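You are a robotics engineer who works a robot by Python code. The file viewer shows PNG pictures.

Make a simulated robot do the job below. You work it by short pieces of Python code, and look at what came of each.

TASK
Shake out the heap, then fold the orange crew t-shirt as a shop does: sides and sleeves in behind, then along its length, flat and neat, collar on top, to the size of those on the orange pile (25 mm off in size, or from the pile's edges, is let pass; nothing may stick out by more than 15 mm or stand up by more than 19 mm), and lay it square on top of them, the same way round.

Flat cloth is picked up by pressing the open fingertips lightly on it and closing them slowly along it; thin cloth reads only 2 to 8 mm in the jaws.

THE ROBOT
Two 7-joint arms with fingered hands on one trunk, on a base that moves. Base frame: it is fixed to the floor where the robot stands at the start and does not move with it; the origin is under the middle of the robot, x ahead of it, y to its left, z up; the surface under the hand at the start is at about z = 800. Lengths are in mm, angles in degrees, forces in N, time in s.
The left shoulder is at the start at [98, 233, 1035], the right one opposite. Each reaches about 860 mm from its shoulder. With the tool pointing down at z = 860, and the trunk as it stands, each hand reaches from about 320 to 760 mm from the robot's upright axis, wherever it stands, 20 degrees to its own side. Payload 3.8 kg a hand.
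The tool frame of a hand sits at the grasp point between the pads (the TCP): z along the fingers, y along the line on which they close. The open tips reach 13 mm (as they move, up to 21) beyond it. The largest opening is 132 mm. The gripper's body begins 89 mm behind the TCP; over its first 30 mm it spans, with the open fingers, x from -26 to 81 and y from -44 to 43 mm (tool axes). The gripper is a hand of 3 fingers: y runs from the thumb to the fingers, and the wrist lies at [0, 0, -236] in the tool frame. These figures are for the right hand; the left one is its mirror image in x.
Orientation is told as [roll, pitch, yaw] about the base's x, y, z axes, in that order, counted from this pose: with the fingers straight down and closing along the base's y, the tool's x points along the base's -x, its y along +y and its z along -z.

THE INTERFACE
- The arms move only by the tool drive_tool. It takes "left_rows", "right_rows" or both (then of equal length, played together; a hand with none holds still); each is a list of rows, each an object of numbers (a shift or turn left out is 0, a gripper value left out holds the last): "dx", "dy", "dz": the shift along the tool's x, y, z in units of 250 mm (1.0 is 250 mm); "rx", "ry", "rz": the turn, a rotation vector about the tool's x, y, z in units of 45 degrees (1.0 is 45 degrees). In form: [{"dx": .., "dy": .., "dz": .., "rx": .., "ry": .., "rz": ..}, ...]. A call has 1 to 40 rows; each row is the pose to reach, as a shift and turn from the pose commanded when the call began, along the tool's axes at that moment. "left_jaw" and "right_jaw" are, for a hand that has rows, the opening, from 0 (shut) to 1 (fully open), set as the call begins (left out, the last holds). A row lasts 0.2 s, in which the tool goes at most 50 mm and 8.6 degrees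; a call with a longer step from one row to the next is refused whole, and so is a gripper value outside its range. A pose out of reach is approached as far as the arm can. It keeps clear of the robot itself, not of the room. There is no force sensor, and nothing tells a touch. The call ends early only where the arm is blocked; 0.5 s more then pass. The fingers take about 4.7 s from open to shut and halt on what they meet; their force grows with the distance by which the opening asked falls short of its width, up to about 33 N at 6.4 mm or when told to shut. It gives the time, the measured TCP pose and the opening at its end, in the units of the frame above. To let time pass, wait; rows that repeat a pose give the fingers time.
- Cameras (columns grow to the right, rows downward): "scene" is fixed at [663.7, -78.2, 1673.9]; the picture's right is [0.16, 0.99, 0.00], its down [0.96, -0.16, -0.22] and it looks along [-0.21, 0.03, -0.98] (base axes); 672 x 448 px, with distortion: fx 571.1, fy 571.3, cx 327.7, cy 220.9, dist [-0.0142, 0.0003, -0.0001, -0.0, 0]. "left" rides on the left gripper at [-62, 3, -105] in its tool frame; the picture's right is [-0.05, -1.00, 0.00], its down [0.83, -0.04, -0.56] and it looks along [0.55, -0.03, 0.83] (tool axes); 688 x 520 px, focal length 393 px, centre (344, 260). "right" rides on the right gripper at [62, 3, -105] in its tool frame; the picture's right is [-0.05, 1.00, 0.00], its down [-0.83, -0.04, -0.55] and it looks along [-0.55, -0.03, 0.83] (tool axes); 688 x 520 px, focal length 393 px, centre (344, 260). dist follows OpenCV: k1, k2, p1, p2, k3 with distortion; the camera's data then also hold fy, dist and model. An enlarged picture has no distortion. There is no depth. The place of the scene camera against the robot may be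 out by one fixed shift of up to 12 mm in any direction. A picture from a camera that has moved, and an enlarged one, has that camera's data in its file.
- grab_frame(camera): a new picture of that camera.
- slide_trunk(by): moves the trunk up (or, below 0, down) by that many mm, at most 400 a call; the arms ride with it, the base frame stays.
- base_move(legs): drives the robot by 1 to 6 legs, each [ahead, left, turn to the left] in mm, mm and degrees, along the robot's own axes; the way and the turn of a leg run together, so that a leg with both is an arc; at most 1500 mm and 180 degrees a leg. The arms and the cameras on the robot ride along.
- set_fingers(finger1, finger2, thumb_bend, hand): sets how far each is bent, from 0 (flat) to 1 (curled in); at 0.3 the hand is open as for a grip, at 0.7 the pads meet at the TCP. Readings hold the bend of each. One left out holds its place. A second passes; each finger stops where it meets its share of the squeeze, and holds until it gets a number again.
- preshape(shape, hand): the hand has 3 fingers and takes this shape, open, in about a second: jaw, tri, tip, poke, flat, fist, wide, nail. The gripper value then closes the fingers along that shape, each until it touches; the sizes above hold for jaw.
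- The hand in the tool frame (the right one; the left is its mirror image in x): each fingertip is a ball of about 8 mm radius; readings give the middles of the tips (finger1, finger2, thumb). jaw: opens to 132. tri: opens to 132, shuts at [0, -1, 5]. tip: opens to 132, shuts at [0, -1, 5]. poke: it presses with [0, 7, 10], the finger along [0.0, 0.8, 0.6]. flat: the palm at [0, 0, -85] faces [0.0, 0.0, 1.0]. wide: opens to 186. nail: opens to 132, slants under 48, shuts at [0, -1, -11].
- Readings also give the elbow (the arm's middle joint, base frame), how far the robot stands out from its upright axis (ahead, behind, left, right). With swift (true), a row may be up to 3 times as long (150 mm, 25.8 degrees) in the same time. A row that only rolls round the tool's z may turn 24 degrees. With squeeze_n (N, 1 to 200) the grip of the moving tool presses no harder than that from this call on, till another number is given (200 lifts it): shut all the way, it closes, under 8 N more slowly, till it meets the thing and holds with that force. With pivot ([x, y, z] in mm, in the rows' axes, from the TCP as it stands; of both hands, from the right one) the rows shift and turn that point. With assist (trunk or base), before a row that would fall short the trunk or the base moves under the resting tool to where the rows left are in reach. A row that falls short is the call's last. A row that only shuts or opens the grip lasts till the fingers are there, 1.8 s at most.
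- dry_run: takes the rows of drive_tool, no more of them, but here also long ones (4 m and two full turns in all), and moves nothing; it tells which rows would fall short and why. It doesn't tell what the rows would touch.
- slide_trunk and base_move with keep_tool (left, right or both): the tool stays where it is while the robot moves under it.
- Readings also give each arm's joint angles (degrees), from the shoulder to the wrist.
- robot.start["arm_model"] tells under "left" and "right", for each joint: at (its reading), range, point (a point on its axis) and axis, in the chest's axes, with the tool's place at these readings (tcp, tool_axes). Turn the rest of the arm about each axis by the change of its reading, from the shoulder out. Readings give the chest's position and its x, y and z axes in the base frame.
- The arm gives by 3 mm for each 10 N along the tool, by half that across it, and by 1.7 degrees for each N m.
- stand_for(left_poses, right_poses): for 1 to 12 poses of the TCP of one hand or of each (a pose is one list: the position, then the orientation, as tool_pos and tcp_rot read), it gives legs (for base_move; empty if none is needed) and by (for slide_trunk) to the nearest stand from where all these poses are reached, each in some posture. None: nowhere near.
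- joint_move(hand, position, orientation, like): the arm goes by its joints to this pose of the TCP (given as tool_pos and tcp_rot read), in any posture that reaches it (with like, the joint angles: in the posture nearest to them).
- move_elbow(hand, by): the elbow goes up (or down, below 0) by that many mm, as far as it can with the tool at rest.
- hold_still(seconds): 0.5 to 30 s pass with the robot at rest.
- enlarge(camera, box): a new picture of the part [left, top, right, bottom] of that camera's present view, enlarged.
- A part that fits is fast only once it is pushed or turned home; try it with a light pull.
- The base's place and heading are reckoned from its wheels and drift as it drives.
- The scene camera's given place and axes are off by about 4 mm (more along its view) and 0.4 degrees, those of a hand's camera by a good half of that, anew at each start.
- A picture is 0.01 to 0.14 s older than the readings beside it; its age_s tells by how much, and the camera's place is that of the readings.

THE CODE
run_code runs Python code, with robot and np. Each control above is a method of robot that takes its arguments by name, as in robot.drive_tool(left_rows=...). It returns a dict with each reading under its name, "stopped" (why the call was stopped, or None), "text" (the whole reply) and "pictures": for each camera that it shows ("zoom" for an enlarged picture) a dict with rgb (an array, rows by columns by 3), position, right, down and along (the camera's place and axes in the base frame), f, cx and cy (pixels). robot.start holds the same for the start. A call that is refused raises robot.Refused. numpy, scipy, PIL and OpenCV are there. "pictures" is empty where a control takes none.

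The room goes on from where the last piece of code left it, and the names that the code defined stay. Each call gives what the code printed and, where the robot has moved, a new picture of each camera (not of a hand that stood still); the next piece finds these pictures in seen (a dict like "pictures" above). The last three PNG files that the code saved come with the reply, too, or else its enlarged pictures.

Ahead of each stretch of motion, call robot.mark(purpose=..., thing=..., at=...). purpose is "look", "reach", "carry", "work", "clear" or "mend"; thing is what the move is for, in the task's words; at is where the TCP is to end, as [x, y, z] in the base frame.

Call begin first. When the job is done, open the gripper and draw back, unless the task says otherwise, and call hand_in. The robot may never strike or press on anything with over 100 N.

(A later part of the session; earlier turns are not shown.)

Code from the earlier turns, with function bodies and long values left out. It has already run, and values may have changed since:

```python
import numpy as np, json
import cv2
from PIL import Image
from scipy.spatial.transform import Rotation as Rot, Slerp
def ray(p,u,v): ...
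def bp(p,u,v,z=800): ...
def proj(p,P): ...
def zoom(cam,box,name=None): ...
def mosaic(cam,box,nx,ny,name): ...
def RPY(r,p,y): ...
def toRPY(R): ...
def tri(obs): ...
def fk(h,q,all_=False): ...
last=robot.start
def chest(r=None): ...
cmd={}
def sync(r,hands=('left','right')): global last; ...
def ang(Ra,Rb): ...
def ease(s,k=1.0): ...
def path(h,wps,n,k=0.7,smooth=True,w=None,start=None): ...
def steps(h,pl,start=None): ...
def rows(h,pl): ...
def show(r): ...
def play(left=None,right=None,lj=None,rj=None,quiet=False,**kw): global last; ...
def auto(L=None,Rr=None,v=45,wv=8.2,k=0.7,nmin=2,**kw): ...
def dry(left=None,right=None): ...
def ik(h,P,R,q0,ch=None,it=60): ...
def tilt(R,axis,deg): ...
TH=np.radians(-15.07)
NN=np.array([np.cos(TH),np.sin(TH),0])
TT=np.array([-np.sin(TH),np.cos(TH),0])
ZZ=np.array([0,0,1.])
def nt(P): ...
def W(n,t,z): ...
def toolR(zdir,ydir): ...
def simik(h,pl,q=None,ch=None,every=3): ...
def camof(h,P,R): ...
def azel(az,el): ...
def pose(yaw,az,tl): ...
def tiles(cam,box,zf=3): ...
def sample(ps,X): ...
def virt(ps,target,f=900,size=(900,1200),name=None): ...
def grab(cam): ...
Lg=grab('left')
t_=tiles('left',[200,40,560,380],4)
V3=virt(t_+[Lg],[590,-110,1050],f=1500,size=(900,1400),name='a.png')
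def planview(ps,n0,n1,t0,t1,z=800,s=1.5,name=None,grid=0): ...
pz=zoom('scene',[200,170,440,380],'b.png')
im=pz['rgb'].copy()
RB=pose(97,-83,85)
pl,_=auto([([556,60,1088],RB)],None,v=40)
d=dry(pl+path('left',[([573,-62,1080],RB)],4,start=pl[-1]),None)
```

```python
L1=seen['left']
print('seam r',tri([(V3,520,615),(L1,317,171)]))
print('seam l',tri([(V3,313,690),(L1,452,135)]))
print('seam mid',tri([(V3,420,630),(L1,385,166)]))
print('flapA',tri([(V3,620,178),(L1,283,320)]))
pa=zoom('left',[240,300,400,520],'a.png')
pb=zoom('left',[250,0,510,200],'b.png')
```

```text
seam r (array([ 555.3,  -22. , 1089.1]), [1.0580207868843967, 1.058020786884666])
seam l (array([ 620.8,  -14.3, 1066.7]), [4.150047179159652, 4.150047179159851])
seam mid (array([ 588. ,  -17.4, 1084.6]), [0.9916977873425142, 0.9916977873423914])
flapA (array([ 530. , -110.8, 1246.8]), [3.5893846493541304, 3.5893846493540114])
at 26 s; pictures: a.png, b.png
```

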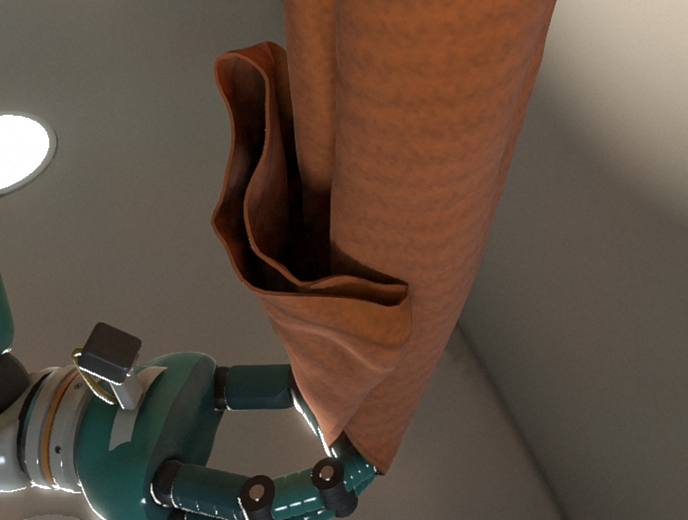

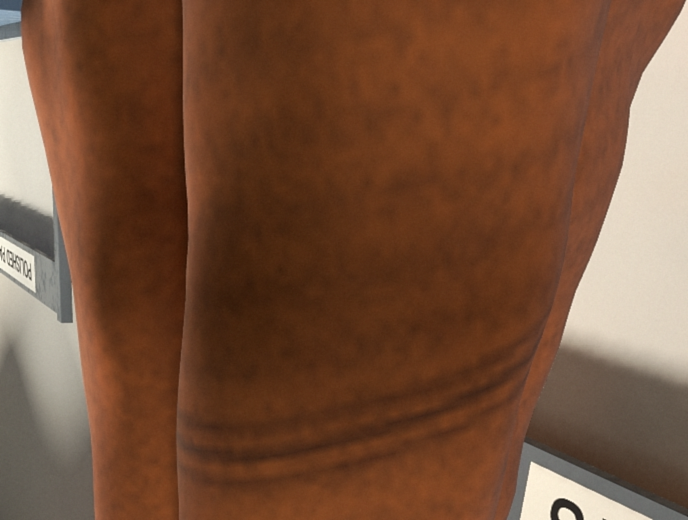

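```python
RB=pose(125,-55,85);GB=np.array([576,-44,1088.])
pl,_=auto([([548,5,1088],pose(118,-62,85)),(GB,RB)],None,v=25,wv=6)
d=dry(pl,None)
if 'every row' in d['text']:
    r=play(pl,None)
    Image.fromarray(grab('left')['rgb']).save('a.png')
    r=play([pl[-1]],None,lj=0);print(r['left_fingertips'])
    if r['left_gripper_width']>8:
        r=play([pl[-1]]*6,None,lj=0);print(r['left_fingertips'])
```

```text
every row is in reach
left fingertips at the last pose, as now bent (base frame): [[538.0, -77.0, 1075.0], [539.0, -78.0, 1099.0], [621.0, -17.0, 1087.0]]
t 28.4 stopped None
  left [576.5, -44.1, 1087.9] [-0.8, 84.9, 124.3] w 83.8 q [125.9, 71.8, -78.9, 120.1, 22.8, -21.2, -6.5]
  right [590.3, -109.7, 1510.0] [-0.2, -77.9, 20.0] w 0.0 q [167.0, 49.3, -50.2, 49.6, -111.0, 82.0, 109.4]
t 30.4 stopped None
  left [576.3, -43.9, 1087.8] [-0.6, 84.9, 124.4] w 47.1 q [125.9, 71.9, -78.9, 120.2, 22.7, -21.1, -6.5]
  right [590.4, -109.7, 1509.9] [-0.2, -77.9, 20.0] w 0.0 q [167.0, 49.3, -50.2, 49.6, -111.0, 82.0, 109.5]
[[-11.1, 30.5, 6.1], [12.3, 31.2, 5.4], [0.4, -34.1, 4.2]]
t 32.2 stopped None
  left [576.2, -44.0, 1087.8] [-0.6, 84.9, 124.3] w 0.0 q [125.9, 71.9, -78.9, 120.2, 22.7, -21.1, -6.5]
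  right [590.5, -109.7, 1509.8] [-0.2, -77.9, 20.0] w 0.0 q [167.0, 49.3, -50.2, 49.6, -110.9, 82.0, 109.5]
[[-11.5, 6.5, 7.5], [12.3, 5.5, 6.6], [0.0, -12.4, 6.1]]
at 32 s; pictures: scene, left, a.png
```

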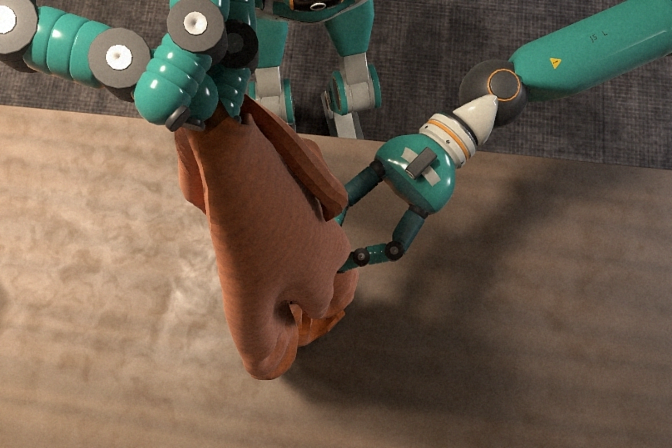

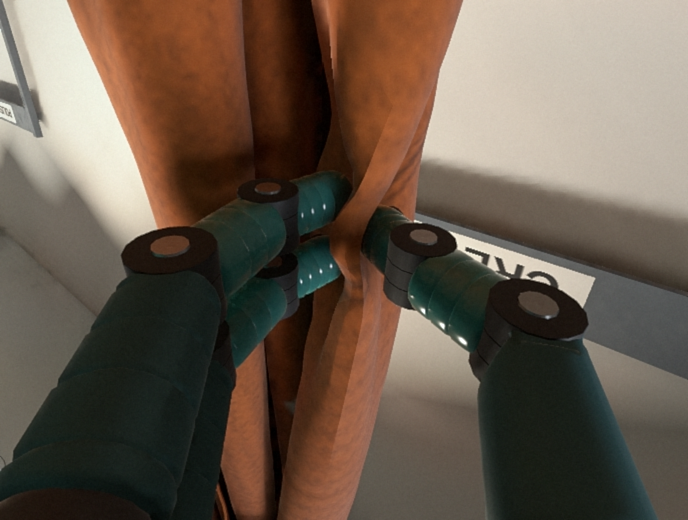

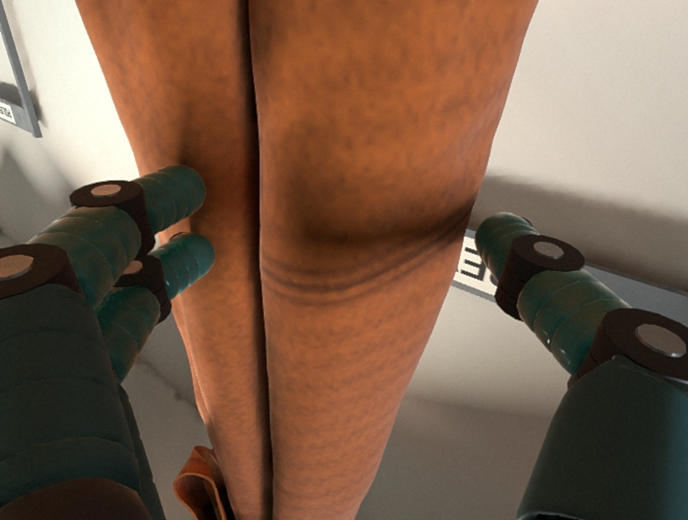

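```python
PR=W(540,-50,1490);PL=W(540,350,1490);print(PR,PL)
def arcpath(PL,PR,RLf,RRf,n,d1):
    pr=path('right',[(PR,RRf)],n);v0=cmd['left'][0]-cmd['right'][0];v1=PL-PR
    d0=np.linalg.norm(v0);ax=np.cross(v0,v1);a=np.arctan2(np.linalg.norm(ax),v0@v1);ax/=np.linalg.norm(ax)
    rl=path('left',[(PL,RLf)],n);s=ease(np.arange(1,n+1)/n,0.7);pl=[]
    for i in range(n):
        d=d0+(d1-d0)*min(1,3*s[i])
        pl.append((pr[i][0]+Rot.from_rotvec(ax*a*s[i]).apply(v0/d0)*d,rl[i][1]))
    return pl,pr
pl,pr=arcpath(PL,PR,pose(105,-30,80),pose(5,10,78),18,400)
print(steps('left',pl),steps('right',pr));d=dry(pl,pr)
if 'every row' in d['text']:
    robot.mark(purpose='work',thing='orange crew t-shirt: spread it by the shoulders',at=PL.tolist())
    r=play(pl,pr);print(r['left_fingertips'],r['right_fingertips'])
```

```text
[ 508.4 -188.7 1490. ] [ 612.4  197.6 1490. ]
(np.float64(37.37525002714609), np.float64(3.622297818710825)) (np.float64(8.60368900271156), np.float64(0.9024934341120566))
every row is in reach
left fingertips at the last pose, as now bent (base frame): [[619.0, 201.0, 1478.0], [613.0, 184.0, 1494.0], [622.0, 200.0, 1496.0]]
right fingertips at the last pose, as now bent (base frame): [[512.0, -181.0, 1477.0], [513.0, -195.0, 1501.0], [509.0, -187.0, 1490.0]]
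t 38.2 stopped None
  left [612.8, 196.8, 1489.6] [-75.6, 44.2, 70.2] w 0.0 q [161.5, 62.2, -51.3, 49.4, 87.9, -75.3, -132.1]
  right [508.3, -188.2, 1490.5] [21.5, -77.1, -11.9] w 0.0 q [165.0, 62.4, -44.8, 74.6, -114.7, 98.2, 126.7]
[[-12.0, 3.6, 4.7], [11.8, 2.6, 6.1], [0.1, -10.5, 5.3]] [[11.4, 6.6, 6.9], [-12.0, -7.0, 1.0], [0.4, 1.2, 0.8]]
at 38 s; pictures: scene, right, left
```

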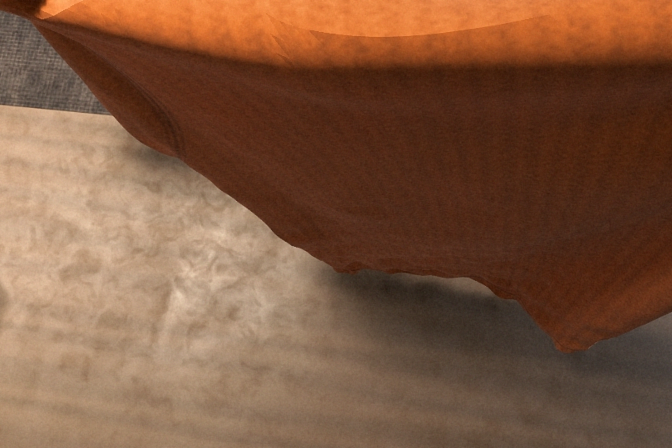

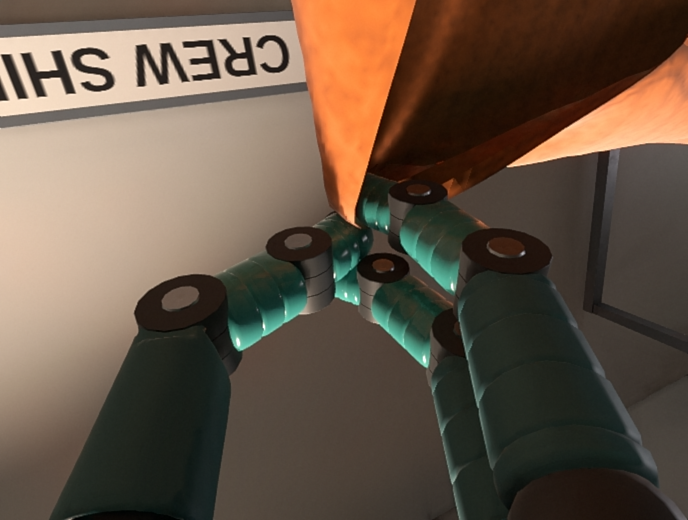

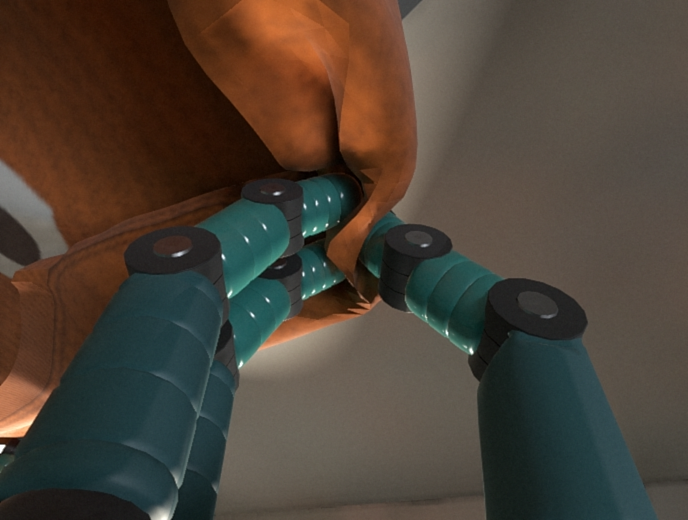

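```python
import time
time.sleep(3)
Sg=grab('scene');Lg=grab('left');Rg=grab('right')
im=mosaic('scene',[0,0,672,448],2,2,'a.png')
t_=tiles('left',[0,0,450,450],3)
virt(t_+[Lg],(PL+PR)/2-[0,0,60],f=700,size=(1000,1000),name='b.png')
t_=tiles('right',[280,0,688,260],3)
virt(t_+[Rg],(PL+PR*2)/3-[0,0,60],f=700,size=(1000,1000),name='c.png');
```

```text
at 40 s; pictures: a.png, b.png, c.png
```

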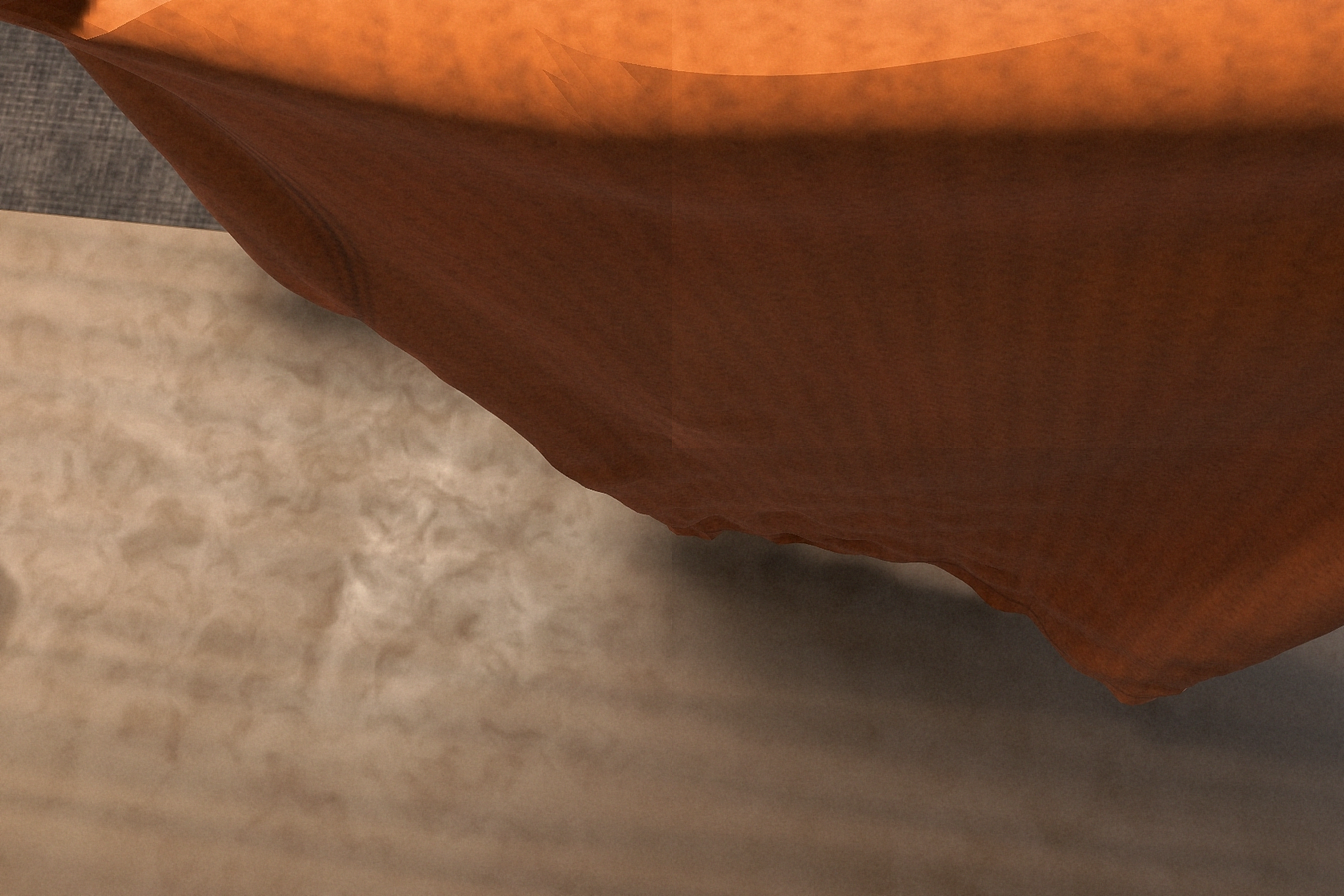

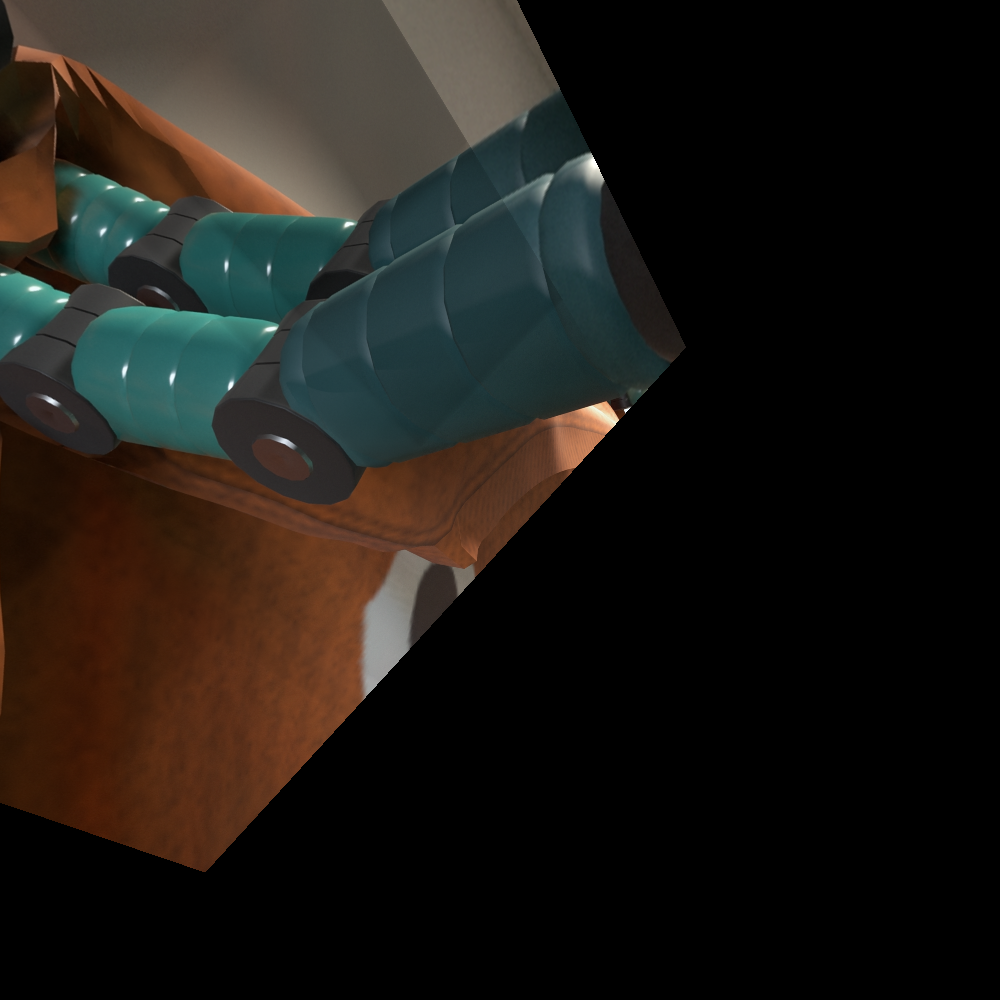

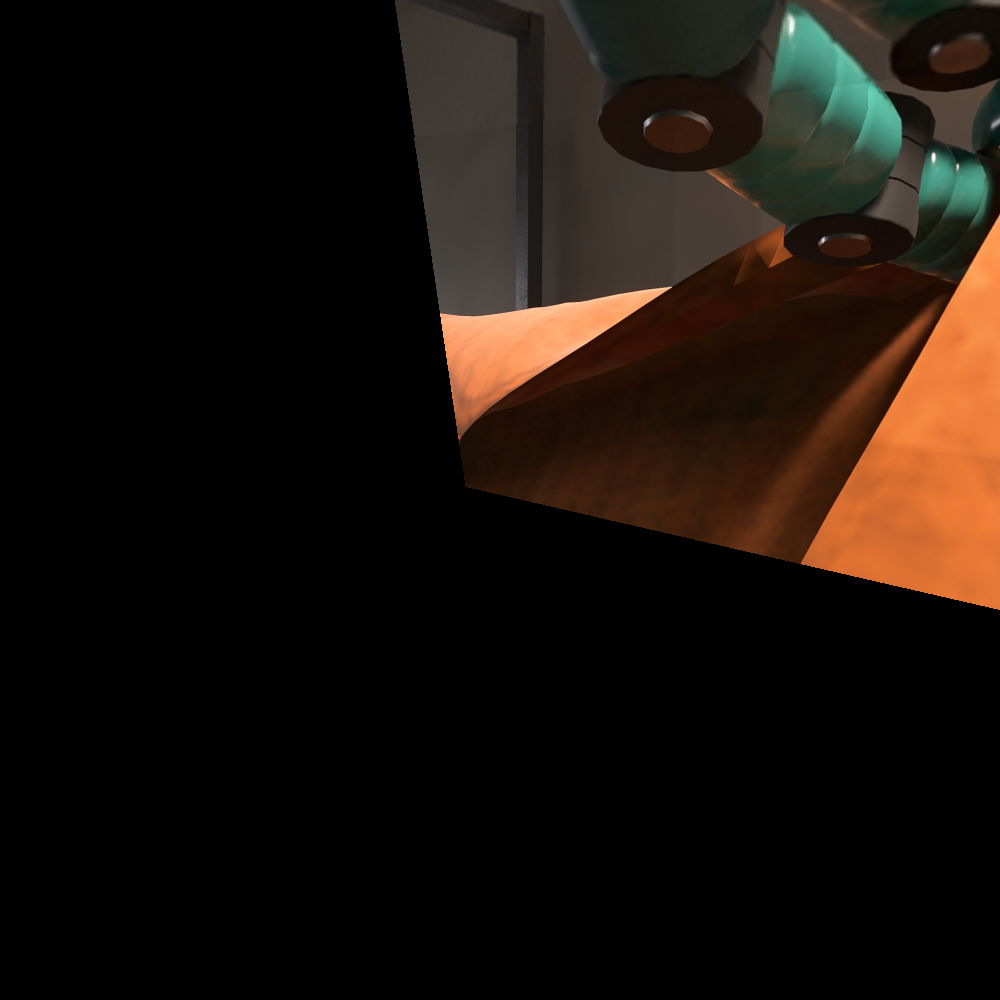

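```python
for nm,uv,zs in[('armpitA',(182,158),(1330,1290,1250,1200)),('hemA',(340,268),(900,850,810)),('hemB',(565,352),(1000,900,850,810)),('mid',(465,281),(900,850,810)),('side',(671,313),(1200,1100,1000))]:
    print(nm,[nt(bp(Sg,*uv,z=z)).round() for z in zs])
print(last['chest position'],last['stands out'])
```

```text
armpitA [array([ 555.,   -7., 1330.]), array([ 542.,  -19., 1290.]), array([ 530.,  -31., 1250.]), array([ 514.,  -46., 1200.])]
hemA [array([555., 103., 900.]), array([548., 103., 850.]), array([543., 104., 810.])]
hemB [array([ 640.,  370., 1000.]), array([637., 411., 900.]), array([635., 431., 850.]), array([634., 447., 810.])]
mid [array([556., 274., 900.]), array([549., 285., 850.]), array([543., 294., 810.])]
side [array([ 606.,  376., 1200.]), array([ 594.,  435., 1100.]), array([ 583.,  494., 1000.])]
[51.1, -0.1, 1024.9] [630.0, 280.0, 430.0, 440.0]
at 40 s; pictures: none, as the robot has not moved
```

```python
offs=[(20,-25),(45,-55),(0,-15),(-35,5),(10,-25),(45,-55),(0,-15),(-35,5),(-20,0),(-10,0),(-10,0)]
RLc,RRc=cmd['left'][1],cmd['right'][1]
pl=[(PL+NN*a+ZZ*b+TT*min(4,i),RLc) for i,(a,b) in enumerate(offs)]
pr=[(PR+NN*a+ZZ*b-TT*min(4,i),RRc) for i,(a,b) in enumerate(offs)]
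d=dry(pl,pr)
if 'every row' in d['text']:
    robot.mark(purpose='work',thing='orange crew t-shirt: shake it out',at=pl[-1][0].tolist())
    r=play(pl,pr,swift=True);print(r['left_fingertips'],r['right_fingertips'])
    time.sleep(2)
```

```text
every row is in reach
left fingertips at the last pose, as now bent (base frame): [[610.0, 208.0, 1478.0], [604.0, 190.0, 1494.0], [613.0, 207.0, 1496.0]]
right fingertips at the last pose, as now bent (base frame): [[501.0, -182.0, 1477.0], [503.0, -197.0, 1501.0], [499.0, -189.0, 1490.0]]
t 42.7 stopped None
  left [604.4, 203.2, 1489.1] [-75.7, 44.3, 70.2] w 0.0 q [159.6, 62.7, -46.1, 51.7, 84.6, -77.8, -131.1]
  right [498.5, -190.1, 1489.8] [23.2, -77.0, -13.6] w 0.0 q [164.6, 62.4, -42.8, 76.0, -115.3, 100.2, 127.4]
[[-11.7, 3.6, 7.0], [11.9, 4.0, 6.6], [-0.5, -9.0, 4.9]] [[11.5, 5.9, 7.9], [-12.0, -7.0, 1.0], [0.4, 1.2, 0.8]]
at 43 s; pictures: scene, right, left
```

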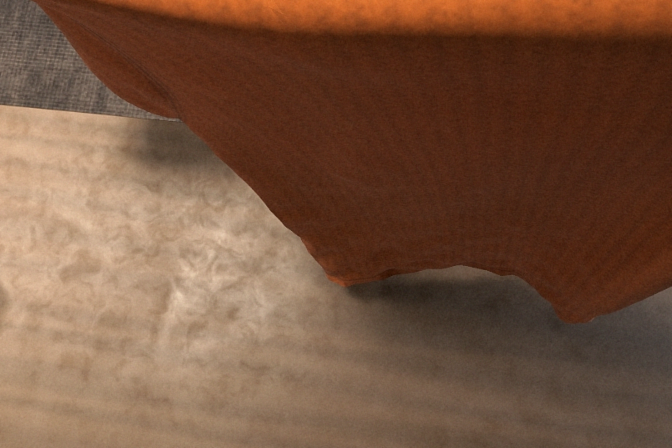

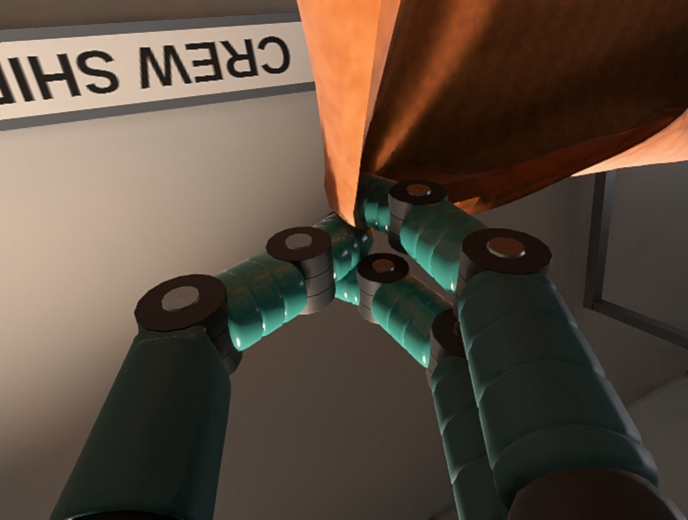

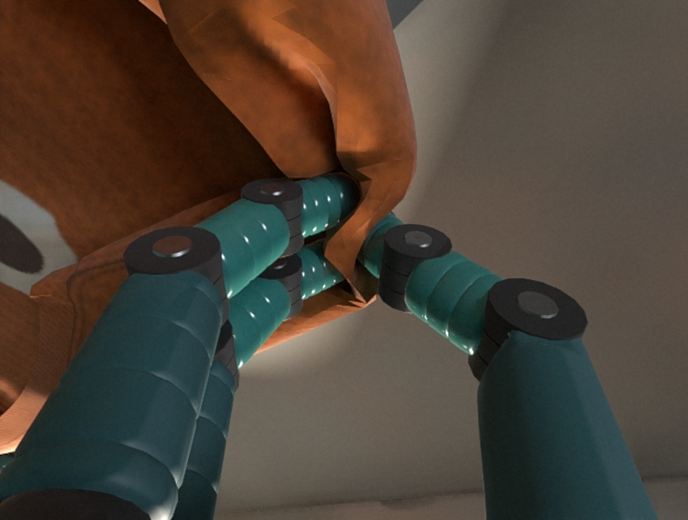

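```python
THd=np.degrees(TH)
def Rz(d): return Rot.from_euler('z',d,degrees=True).as_matrix()
CH0=(np.array([51.1,0,1025.]),np.array(robot.start['chest axes']).T)
def chest_at(nb,tb,h,ch=CH0):
    R=Rz(h+THd);return W(nb,tb,0)+R@ch[0],R@ch[1]
def tp(yaw,az,tl): return pose(yaw+THd,az+THd,tl)   # angles in the table frame
def base_now(r=None):
    x,y,h=(r or last)['robot x, y, heading'];p=nt(np.array([x,y,0]));return p[0],p[1],h-THd
def ride(poseh,b0,b1):
    R=Rz(b1[2]-b0[2]);return W(b1[0],b1[1],0)+R@(poseh[0]-W(b0[0],b0[1],0)),R@poseh[1]
def simk(h,pl,q,ch,every=4,tag=''):
    worst=0
    for i,(P,R) in enumerate(pl):
        chh=ch[i] if isinstance(ch,list) else ch
        q,e,ea=ik(h,P,R,q,chh,it=12);worst=max(worst,e,ea*3)
        if i%every==0 or i==len(pl)-1:
            el=chh[1]@fk(h,q,True)[2][3]+chh[0]
            print(tag,h[0],i,nt(P).round(),q.round(),round(e,1),round(ea,1),'elb',nt(el).round())
    return q
b0=base_now();bA=(70,250,35);bB=(70,-170,35)
sL,sR=ride(cmd['left'],b0,bA),ride(cmd['right'],b0,bA);print(nt(sL[0]),nt(sR[0]))
qL,qR=last['left_joint angles'],last['right_joint angles']
chA=chest_at(*bA);chB=chest_at(*bB)
l1=path('left',[(W(410,570,1470),tp(110,-5,85)),(W(410,290,1150),tp(80,-30,55))],24,start=sL)
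r1=path('right',[(W(810,570,1470),tp(55,55,85)),(W(810,290,1150),tp(55,35,55))],24,start=sR)
qL=simk('left',l1,qL,chA);qR=simk('right',r1,qR,chA)
chs=[chest_at(70,t,35) for t in np.linspace(250,-170,12)]
qL=simk('left',[l1[-1]]*12,qL,chs,tag='ride');qR=simk('right',[r1[-1]]*12,qR,chs,tag='ride')
l2=path('left',[(W(410,-110,840),tp(75,-40,25))],16,start=l1[-1]);r2=path('right',[(W(810,-110,840),tp(65,20,25))],16,start=r1[-1])
qL=simk('left',l2,qL,chB);qR=simk('right',r2,qR,chB)
```

```text
[ 448.3  762.8 1490. ] [ 588.   379.4 1490. ]
 l 0 [ 446.  752. 1490.] [ 159.   63.  -45.   55.   85.  -78. -130.] 0.0 0.0 elb [ 100.  724. 1253.]
 l 4 [ 427.  671. 1485.] [ 156.   66.  -42.   73.   84.  -78. -124.] 0.0 0.0 elb [  91.  736. 1243.]
 l 8 [ 409.  562. 1468.] [ 156.   64.  -38.   89.   84.  -78. -121.] 0.0 0.0 elb [  99.  733. 1243.]
 l 12 [ 403.  456. 1410.] [ 157.   57.  -38.   96.   89.  -83. -115.] 0.0 0.0 elb [ 130.  709. 1255.]
 l 16 [ 401.  367. 1305.] [ 153.   50.  -38.  109.   91.  -82. -105.] 0.0 0.0 elb [ 171.  694. 1242.]
 l 20 [ 406.  310. 1199.] [148.  43. -43. 119.  88. -79. -99.] 0.0 0.0 elb [ 216.  680. 1215.]
 l 23 [ 410.  290. 1150.] [145.  39. -46. 122.  84. -77. -97.] 0.0 0.0 elb [ 237.  672. 1196.]
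 r 0 [ 600.  393. 1490.] [ 163.   62.  -43.   74. -116.   98.  126.] 0.0 0.0 elb [ 511.  117. 1270.]
 r 4 [ 695.  483. 1487.] [ 159.   53.  -45.   52. -120.   78.  112.] 0.0 0.0 elb [ 512.  174. 1261.]
 r 8 [ 799.  563. 1476.] [ 157.   42.  -50.   22. -110.   55.   88.] 27.0 1.3 elb [ 492.  236. 1256.]
 r 12 [ 813.  553. 1436.] [158.  44. -63.  22. -99.  58.  85.] 24.1 1.2 elb [ 497.  229. 1254.]
 r 16 [ 820.  469. 1325.] [ 151.   64.  -68.   55. -100.   69.   96.] 0.0 0.0 elb [ 553.  131. 1217.]
 r 20 [ 816.  352. 1205.] [140.  88. -68.  87. -99.  72. 103.] 0.0 0.0 elb [ 560.    2. 1160.]
 r 23 [ 810.  290. 1150.] [134. 100. -68.  99. -97.  71. 103.] 0.0 0.0 elb [ 538.  -56. 1139.]
ride l 0 [ 410.  290. 1150.] [145.  39. -46. 122.  84. -77. -97.] 0.0 0.0 elb [ 237.  672. 1196.]
ride l 4 [ 410.  290. 1150.] [ 127.   61.  -34.  125.   97.  -75. -121.] 0.0 0.0 elb [ 149.  624. 1129.]
ride l 8 [ 410.  290. 1150.] [ 109.   75.  -22.  112.  110.  -76. -151.] 0.0 0.0 elb [  63.  509. 1080.]
ride l 11 [ 410.  290. 1150.] [  99.   69.   -6.   95.  107.  -92. -169.] 0.0 0.0 elb [  77.  396. 1037.]
ride r 0 [ 810.  290. 1150.] [134. 100. -68.  99. -97.  71. 103.] 0.0 0.0 elb [ 538.  -56. 1139.]
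ride r 4 [ 810.  290. 1150.] [ 135.   76.  -69.   86. -108.   73.  113.] 0.0 0.0 elb [ 582.  -81. 1155.]
ride r 8 [ 810.  290. 1150.] [ 139.   48.  -72.   55. -114.   70.  110.] 0.0 0.0 elb [ 559.  -78. 1164.]
ride r 11 [ 810.  290. 1150.] [ 143.   23.  -75.   16. -111.   61.   98.] 36.6 1.1 elb [ 479.  -75. 1155.]
 l 0 [ 410.  279. 1142.] [  98.   69.   -6.   97.  106.  -92. -167.] 0.0 0.0 elb [  76.  396. 1033.]
 l 4 [ 410.  188. 1071.] [  96.   66.  -13.  116.  102.  -88. -153.] 0.0 0.0 elb [  90.  394. 1015.]
 l 8 [410.  56. 969.] [ 103.   54.  -34.  131.   89.  -86. -130.] 0.0 0.0 elb [ 167.  364. 1006.]
 l 12 [410. -62. 877.] [ 109.   33.  -55.  130.   74.  -87. -113.] 0.0 0.0 elb [262. 286. 991.]
 l 15 [ 410. -110.  840.] [ 111.   24.  -63.  124.   70.  -87. -109.] 0.0 0.0 elb [292. 242. 984.]
 r 0 [ 810.  279. 1142.] [ 142.   23.  -76.   16. -109.   61.   98.] 28.1 0.9 elb [ 480.  -76. 1154.]
 r 4 [ 810.  188. 1071.] [ 136.   44.  -78.   51. -108.   69.  107.] 0.0 0.0 elb [ 559. -174. 1145.]
 r 8 [810.  56. 969.] [ 127.   67.  -79.   81. -105.   72.  110.] 0.0 0.0 elb [ 598. -297. 1115.]
 r 12 [810. -62. 877.] [ 118.   81.  -81.   93. -101.   70.  104.] 0.0 0.0 elb [ 593. -383. 1092.]
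 r 15 [ 810. -110.  840.] [ 114.   86.  -83.   96. -100.   68.  100.] 0.0 0.0 elb [ 586. -412. 1085.]
at 43 s; pictures: none, as the robot has not moved
```

```python
def leg_to(b1,b0=None):
    b0=b0 or base_now();d=Rz(-b0[2])[:2,:2]@np.array([b1[0]-b0[0],b1[1]-b0[1]]);th=np.radians(b1[2]-b0[2])
    if abs(th)>1e-4:
        V=np.array([[np.sin(th),-(1-np.cos(th))],[1-np.cos(th),np.sin(th)]])/th;d=np.linalg.solve(V,d)
    return [float(d[0]),float(d[1]),float(np.degrees(th))]
def pairpath(keys,n,k=0.7,w=None):
    """keys: [(PL,RL,PR,RR)...]; the line between the hands turns at its own length"""
    pl=path('left',[(a,b) for a,b,c,d in keys],n,k,w=w or [1]*len(keys));pr=path('right',[(c,d) for a,b,c,d in keys],n,k,w=w or [1]*len(keys))
    D=[np.linalg.norm(cmd['left'][0]-cmd['right'][0])]+[np.linalg.norm(np.array(a)-np.array(c)) for a,b,c,d in keys]
    T=np.r_[0,np.cumsum(w or [1]*len(keys))];s=ease(np.arange(1,n+1)/n,k);dd=np.interp(s,T/T[-1],D)
    for i in range(n):
        m=(pl[i][0]+pr[i][0])/2;v=pl[i][0]-pr[i][0];v*=dd[i]/2/np.linalg.norm(v)
        pl[i]=(m+v,pl[i][1]);pr[i]=(m-v,pr[i][1])
    return pl,pr
b0=base_now();bA=(80,320,30);bB=(80,-110,30)
TL=(W(408,590,1480),tp(110,-5,85));TR=(W(812,590,1480),tp(52,52,88))
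fL,fR=ride(TL,bA,b0),ride(TR,bA,b0);print(nt(fL[0]),nt(fR[0]),leg_to(bA))
pl,pr=pairpath([(fL[0],fL[1],fR[0],fR[1])],16)
print(steps('left',pl),steps('right',pr));d=dry(pl,pr)
if 'every row' in d['text']:
    robot.mark(purpose='carry',thing='orange crew t-shirt: turn it to lie along the table',at=TR[0].tolist())
    r=play(pl,pr)
    r=robot.base_move(legs=[leg_to(bA)]);print(r['text']);sync(r);print(base_now(),nt(cmd['left'][0]),nt(cmd['right'][0]))
```

```text
[ 385.8  177.5 1480. ] [ 776.    72.7 1480. ] [197.10202819875573, 263.7860567188548, 15.03]
(np.float64(24.604877690636982), np.float64(1.835533469899713)) (np.float64(28.668803926379326), np.float64(1.4076976608966263))
right hand would fall short: row 13, 14, 15, 16 (row 13: the arm is stretched; short by 5.0 mm and 0.0 degrees; the last pose is in reach with the trunk moved by 50.0 mm; with assist the robot looks for a place from which the rows are in reach)
left fingertips at the last pose, as now bent (base frame): [[429.0, 76.0, 1471.0], [417.0, 57.0, 1481.0], [425.0, 71.0, 1488.0]]
right fingertips at the last pose, as now bent (base frame): [[773.0, -123.0, 1468.0], [772.0, -137.0, 1492.0], [769.0, -130.0, 1480.0]]
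at 46 s; pictures: scene
```

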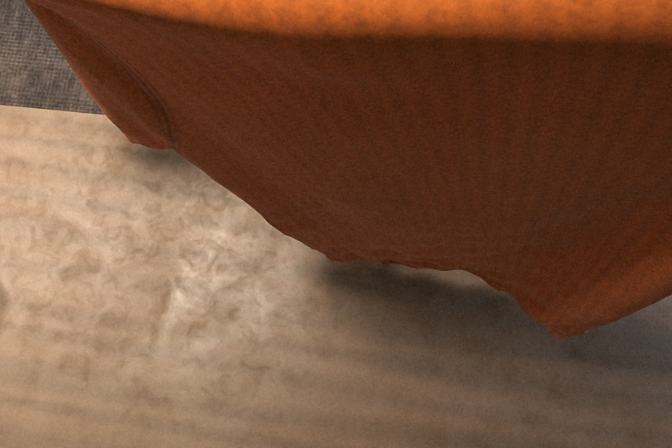

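```python
bA=(100,350,30);bB=(100,-110,30)
TL=(W(408,590,1480),tp(110,-5,85));TR=(W(812,590,1480),tp(48,45,92))
fL,fR=ride(TL,bA,b0),ride(TR,bA,b0);print(nt(fL[0]),nt(fR[0]),leg_to(bA))
pl,pr=pairpath([(fL[0],fL[1],fR[0],fR[1])],16)
print(steps('left',pl),steps('right',pr));d=dry(pl,pr)
if 'every row' in d['text']:
    robot.mark(purpose='carry',thing='orange crew t-shirt: turn it to lie along the table',at=TR[0].tolist())
    r=play(pl,pr)
    r=robot.base_move(legs=[leg_to(bA)]);print(r['text']);sync(r);print(base_now(),nt(cmd['left'][0]),nt(cmd['right'][0]))
```

```text
[ 358.7  153.7 1480. ] [ 748.9   49.  1480. ] [227.14092253728649, 283.91427884728563, 15.03]
(np.float64(27.589461102116537), np.float64(1.835533469899713)) (np.float64(25.764539375124265), np.float64(1.4319784369391901))
every row is in reach
left fingertips at the last pose, as now bent (base frame): [[396.0, 60.0, 1471.0], [384.0, 41.0, 1481.0], [393.0, 55.0, 1488.0]]
right fingertips at the last pose, as now bent (base frame): [[743.0, -140.0, 1468.0], [738.0, -153.0, 1492.0], [737.0, -146.0, 1480.0]]
t 53.2 stopped None
  left [387.1, 54.7, 1479.2] [-84.4, 25.2, 57.3] w 0.0 q [161.9, 59.5, -33.2, 93.5, 77.4, -92.1, -109.7]
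  right [736.0, -147.5, 1480.1] [-123.2, -86.7, 138.1] w 0.0 q [151.8, 48.0, -46.5, 44.2, -122.6, 55.1, 103.3]
time: 56.7
left_tool_pos: [548.4, 464.7, 1479.2]
left_tcp_rot: [-84.3, 25.2, 72.1]
left_gripper_width: 0.0
left_shape: jaw
left_bend: [0.72, 0.71, 0.7]
left_fingertips: [[-11.7, 3.6, 7.0], [12.3, 4.4, 6.0], [-0.1, -9.7, 3.3]]
left_joint angles: [161.9, 59.5, -33.2, 93.4, 77.5, -92.1, -109.8]
left_elbow: [378.0, 729.0, 1270.2]
right_tool_pos: [936.9, 357.8, 1480.0]
right_tcp_rot: [-123.1, -86.7, 152.8]
right_gripper_width: 0.0
right_shape: jaw
right_bend: [0.7, 0.76, 0.71]
right_fingertips: [[11.5, 5.9, 7.9], [-12.0, -7.0, 1.0], [0.4, 1.2, 0.8]]
right_joint angles: [151.7, 48.0, -46.5, 44.5, -122.7, 55.1, 103.4]
right_elbow: [599.9, 117.0, 1234.0]
trunk travel left (down, up): [-326.0, 156.0]
robot x, y, heading: [183.8, 310.0, 14.8]
stands out: [750.0, 280.0, 430.0, 370.0]
chest position: [237.5, 325.5, 1025.7]
chest axes: [[0.8296, 0.2192, -0.5135], [-0.2555, 0.9668, -0.0001], [0.4965, 0.1313, 0.8581]]
(np.float64(96.87924019300503), np.float64(347.1265659952088), np.float64(29.87)) [ 408.7  591.3 1479.2] [ 811.7  589.1 1480. ]
at 57 s; pictures: scene, right, left
```

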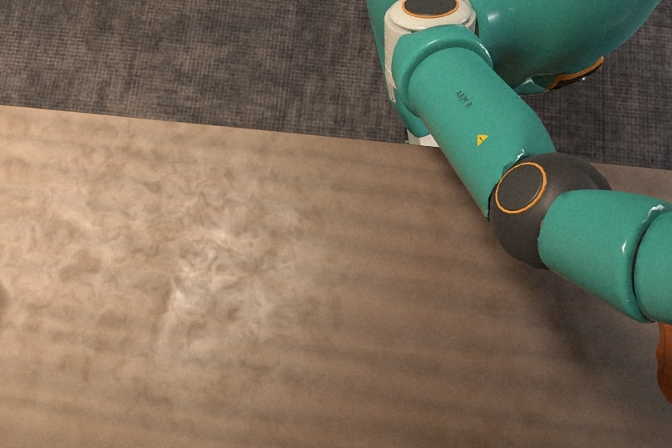

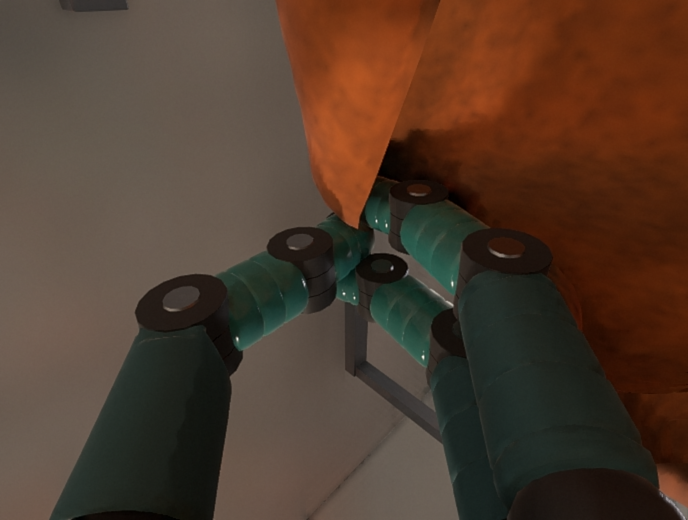

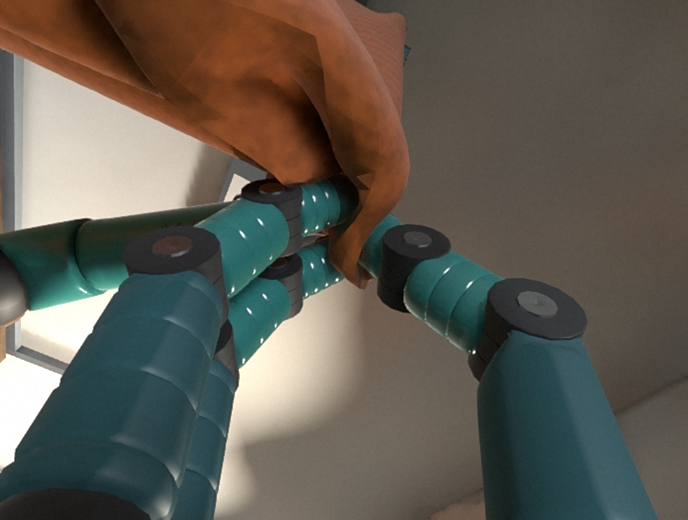

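```python
pl,pr=pairpath([(W(420,545,1400),tp(103,-10,78),W(824,545,1400),tp(50,42,80)),(W(422,290,1150),tp(85,-30,55),W(826,290,1150),tp(55,30,55))],17,w=[1,3.6],k=0.6)
print(steps('left',pl),steps('right',pr));d=dry(pl,pr)
if 'every row' in d['text']:
    robot.mark(purpose='carry',thing='orange crew t-shirt: lay it out face down',at=W(826,-110,840).tolist())
    r=play(pl,pr)
```

```text
(np.float64(34.33475875580932), np.float64(2.921540629492633)) (np.float64(34.330281269375604), np.float64(3.50810063226369))
every row is in reach
left fingertips at the last pose, as now bent (base frame): [[490.0, 176.0, 1140.0], [478.0, 157.0, 1148.0], [491.0, 167.0, 1155.0]]
right fingertips at the last pose, as now bent (base frame): [[872.0, 65.0, 1134.0], [882.0, 66.0, 1161.0], [873.0, 66.0, 1149.0]]
t 64.0 stopped None
  left [483.6, 169.3, 1150.0] [-52.6, 20.1, 60.0] w 0.0 q [153.6, 25.5, -48.0, 117.5, 78.6, -84.4, -78.0]
  right [872.5, 65.2, 1150.3] [-31.1, -47.9, 54.1] w 0.0 q [114.0, 105.1, -45.9, 101.4, -94.2, 72.6, 95.2]
at 64 s; pictures: scene, right, left
```

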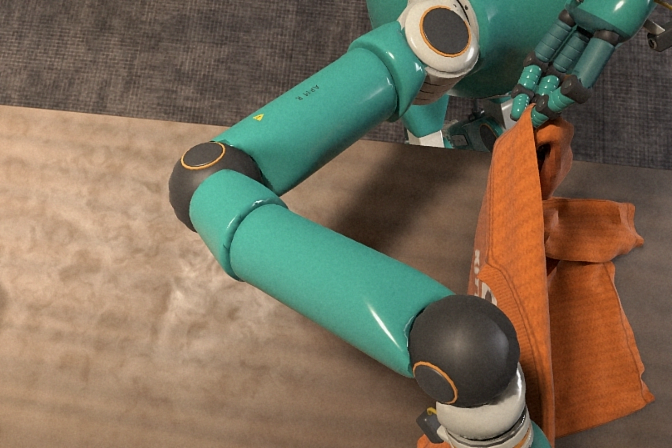

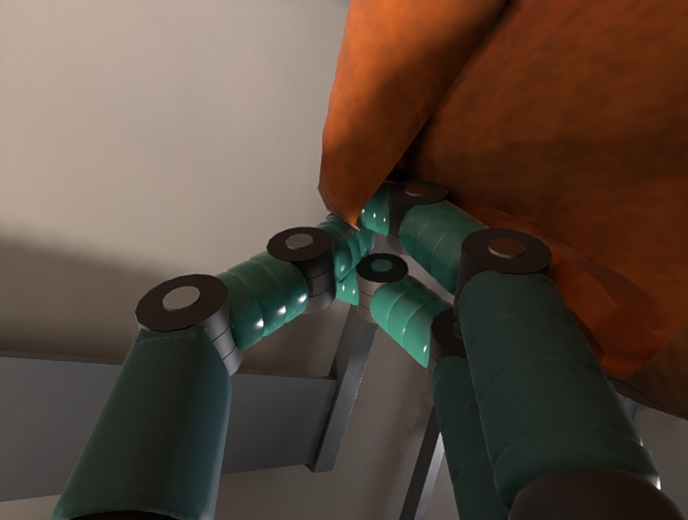

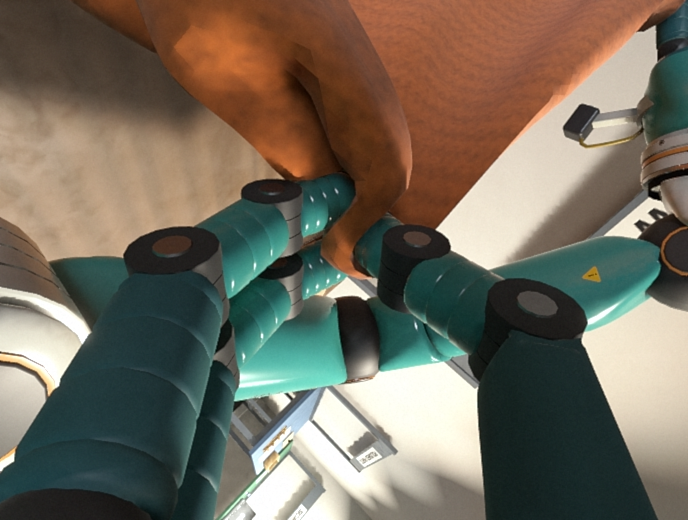

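```python
mosaic('scene',[400,80,672,448],1,2,'a.png')
bB=(100,-90,30)
r=robot.base_move(legs=[leg_to(bB)],keep_tool='both');print(r['stopped']);show(r);sync(r);print(base_now(),nt(cmd['left'][0]),nt(cmd['right'][0]),r['chest position'])
```

```text
None
t 75.0 stopped None
  left [485.6, 161.2, 1150.0] [-52.1, 20.2, 59.9] w 0.0 q [94.5, 81.8, -3.9, 113.0, 113.6, -83.4, -148.4]
  right [874.6, 56.2, 1150.4] [-31.0, -48.0, 54.2] w 0.0 q [140.6, 26.7, -59.9, 32.9, -126.5, 71.6, 101.5]
(np.float64(104.90183316116105), np.float64(-96.13170860557888), np.float64(29.57)) [ 427.   281.9 1150. ] [ 829.9  281.7 1150.4] [128.9, -105.2, 1023.4]
at 75 s; pictures: scene, right, left, a.png
```

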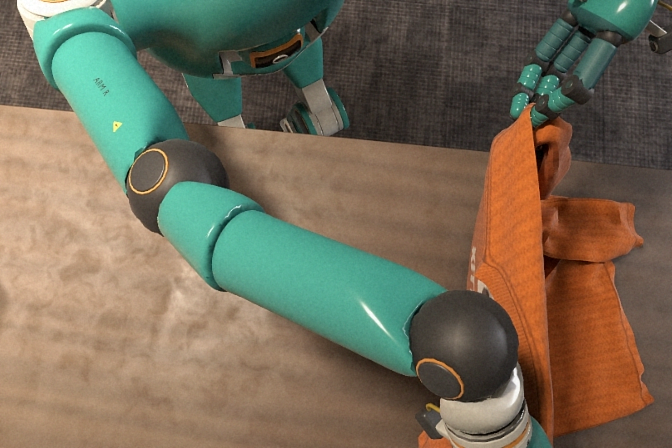

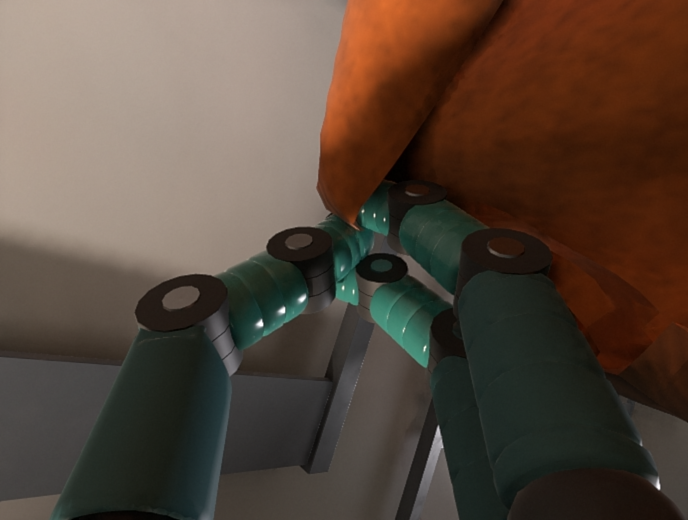

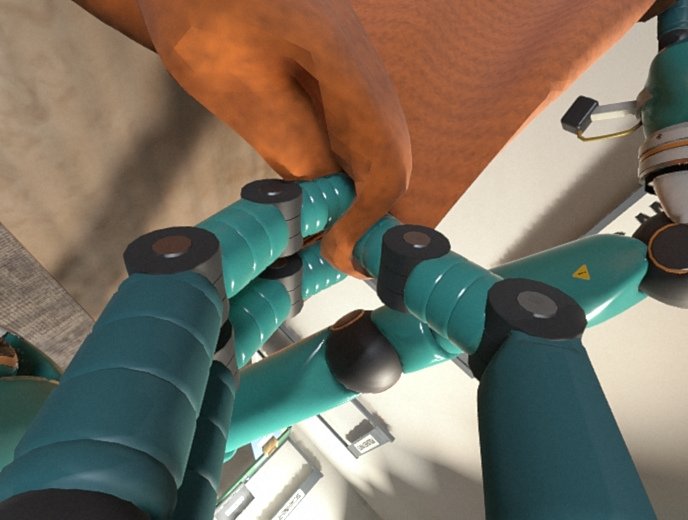

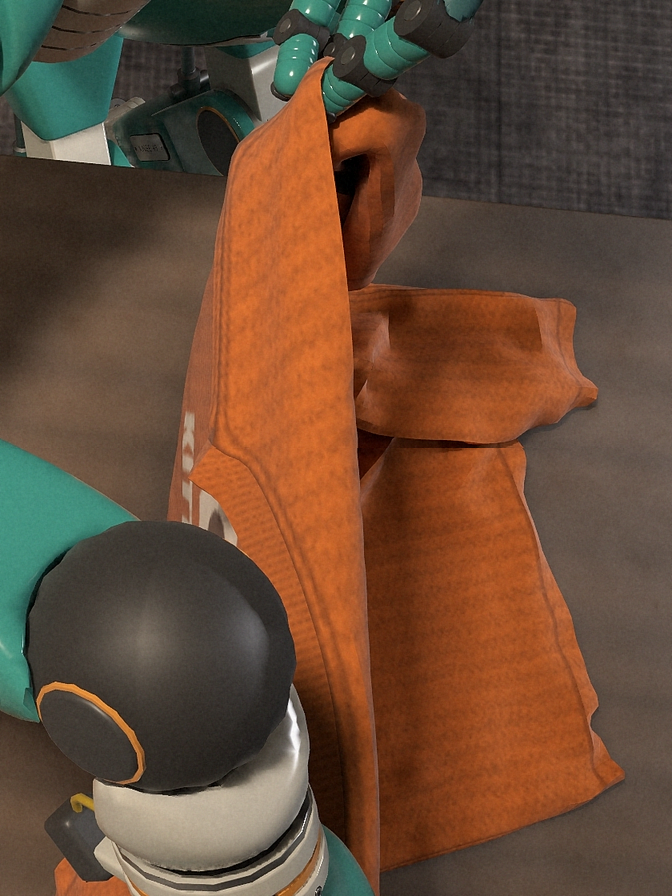

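```python
pl,pr=pairpath([(W(420,-110,885),tp(80,-40,28),W(826,-110,885),tp(68,15,25))],18,k=0.6)
print(steps('left',pl),steps('right',pr));d=dry(pl,pr)
if 'every row' in d['text']:
    r=play(pl,pr)
```

```text
(np.float64(34.07440931626681), np.float64(1.990633236394839)) (np.float64(34.07313358226264), np.float64(2.5285561680814985))
every row is in reach
left fingertips at the last pose, as now bent (base frame): [[381.0, -206.0, 876.0], [370.0, -227.0, 881.0], [386.0, -220.0, 885.0]]
right fingertips at the last pose, as now bent (base frame): [[762.0, -328.0, 874.0], [781.0, -316.0, 889.0], [769.0, -320.0, 884.0]]
t 79.8 stopped None
  left [377.0, -215.4, 884.8] [-24.5, 13.4, 62.2] w 0.0 q [124.4, 19.0, -64.2, 126.7, 73.7, -85.7, -85.1]
  right [768.9, -320.8, 884.6] [-20.3, -14.9, 55.4] w 0.0 q [99.2, 87.7, -56.0, 100.6, -102.3, 81.2, 91.1]
at 80 s; pictures: scene, right, left
```

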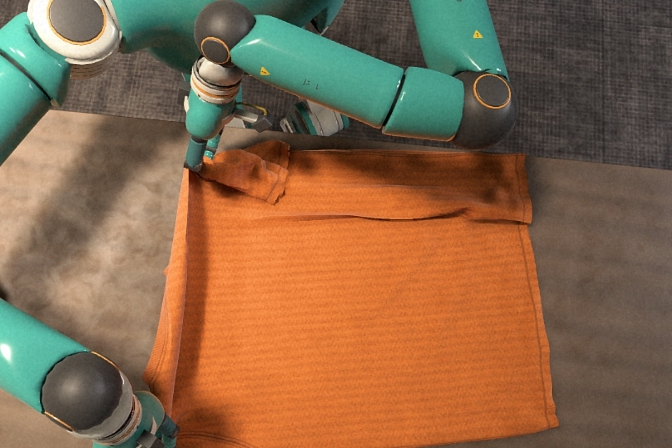

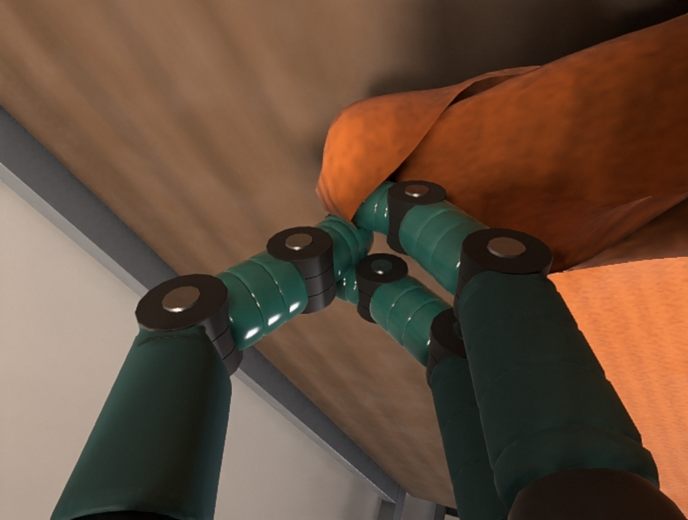

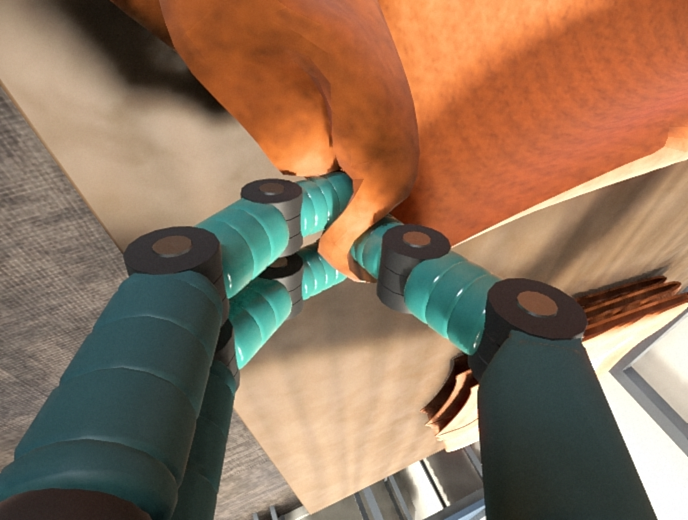

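```python
ts=tiles('scene',[100,100,620,448],3)
pv=planview(ts,300,880,-250,520,z=803,s=1.7,name='a.png',grid=50)
mosaic('scene',[120,150,270,448],1,3,'b.png')
t_=tiles('left',[400,60,688,480],3);Lg=grab('left')
V4=virt(t_+[Lg],W(700,-350,830),f=900,size=(1200,800),name='c.png')
```

```text
at 80 s; pictures: a.png, b.png, c.png
```

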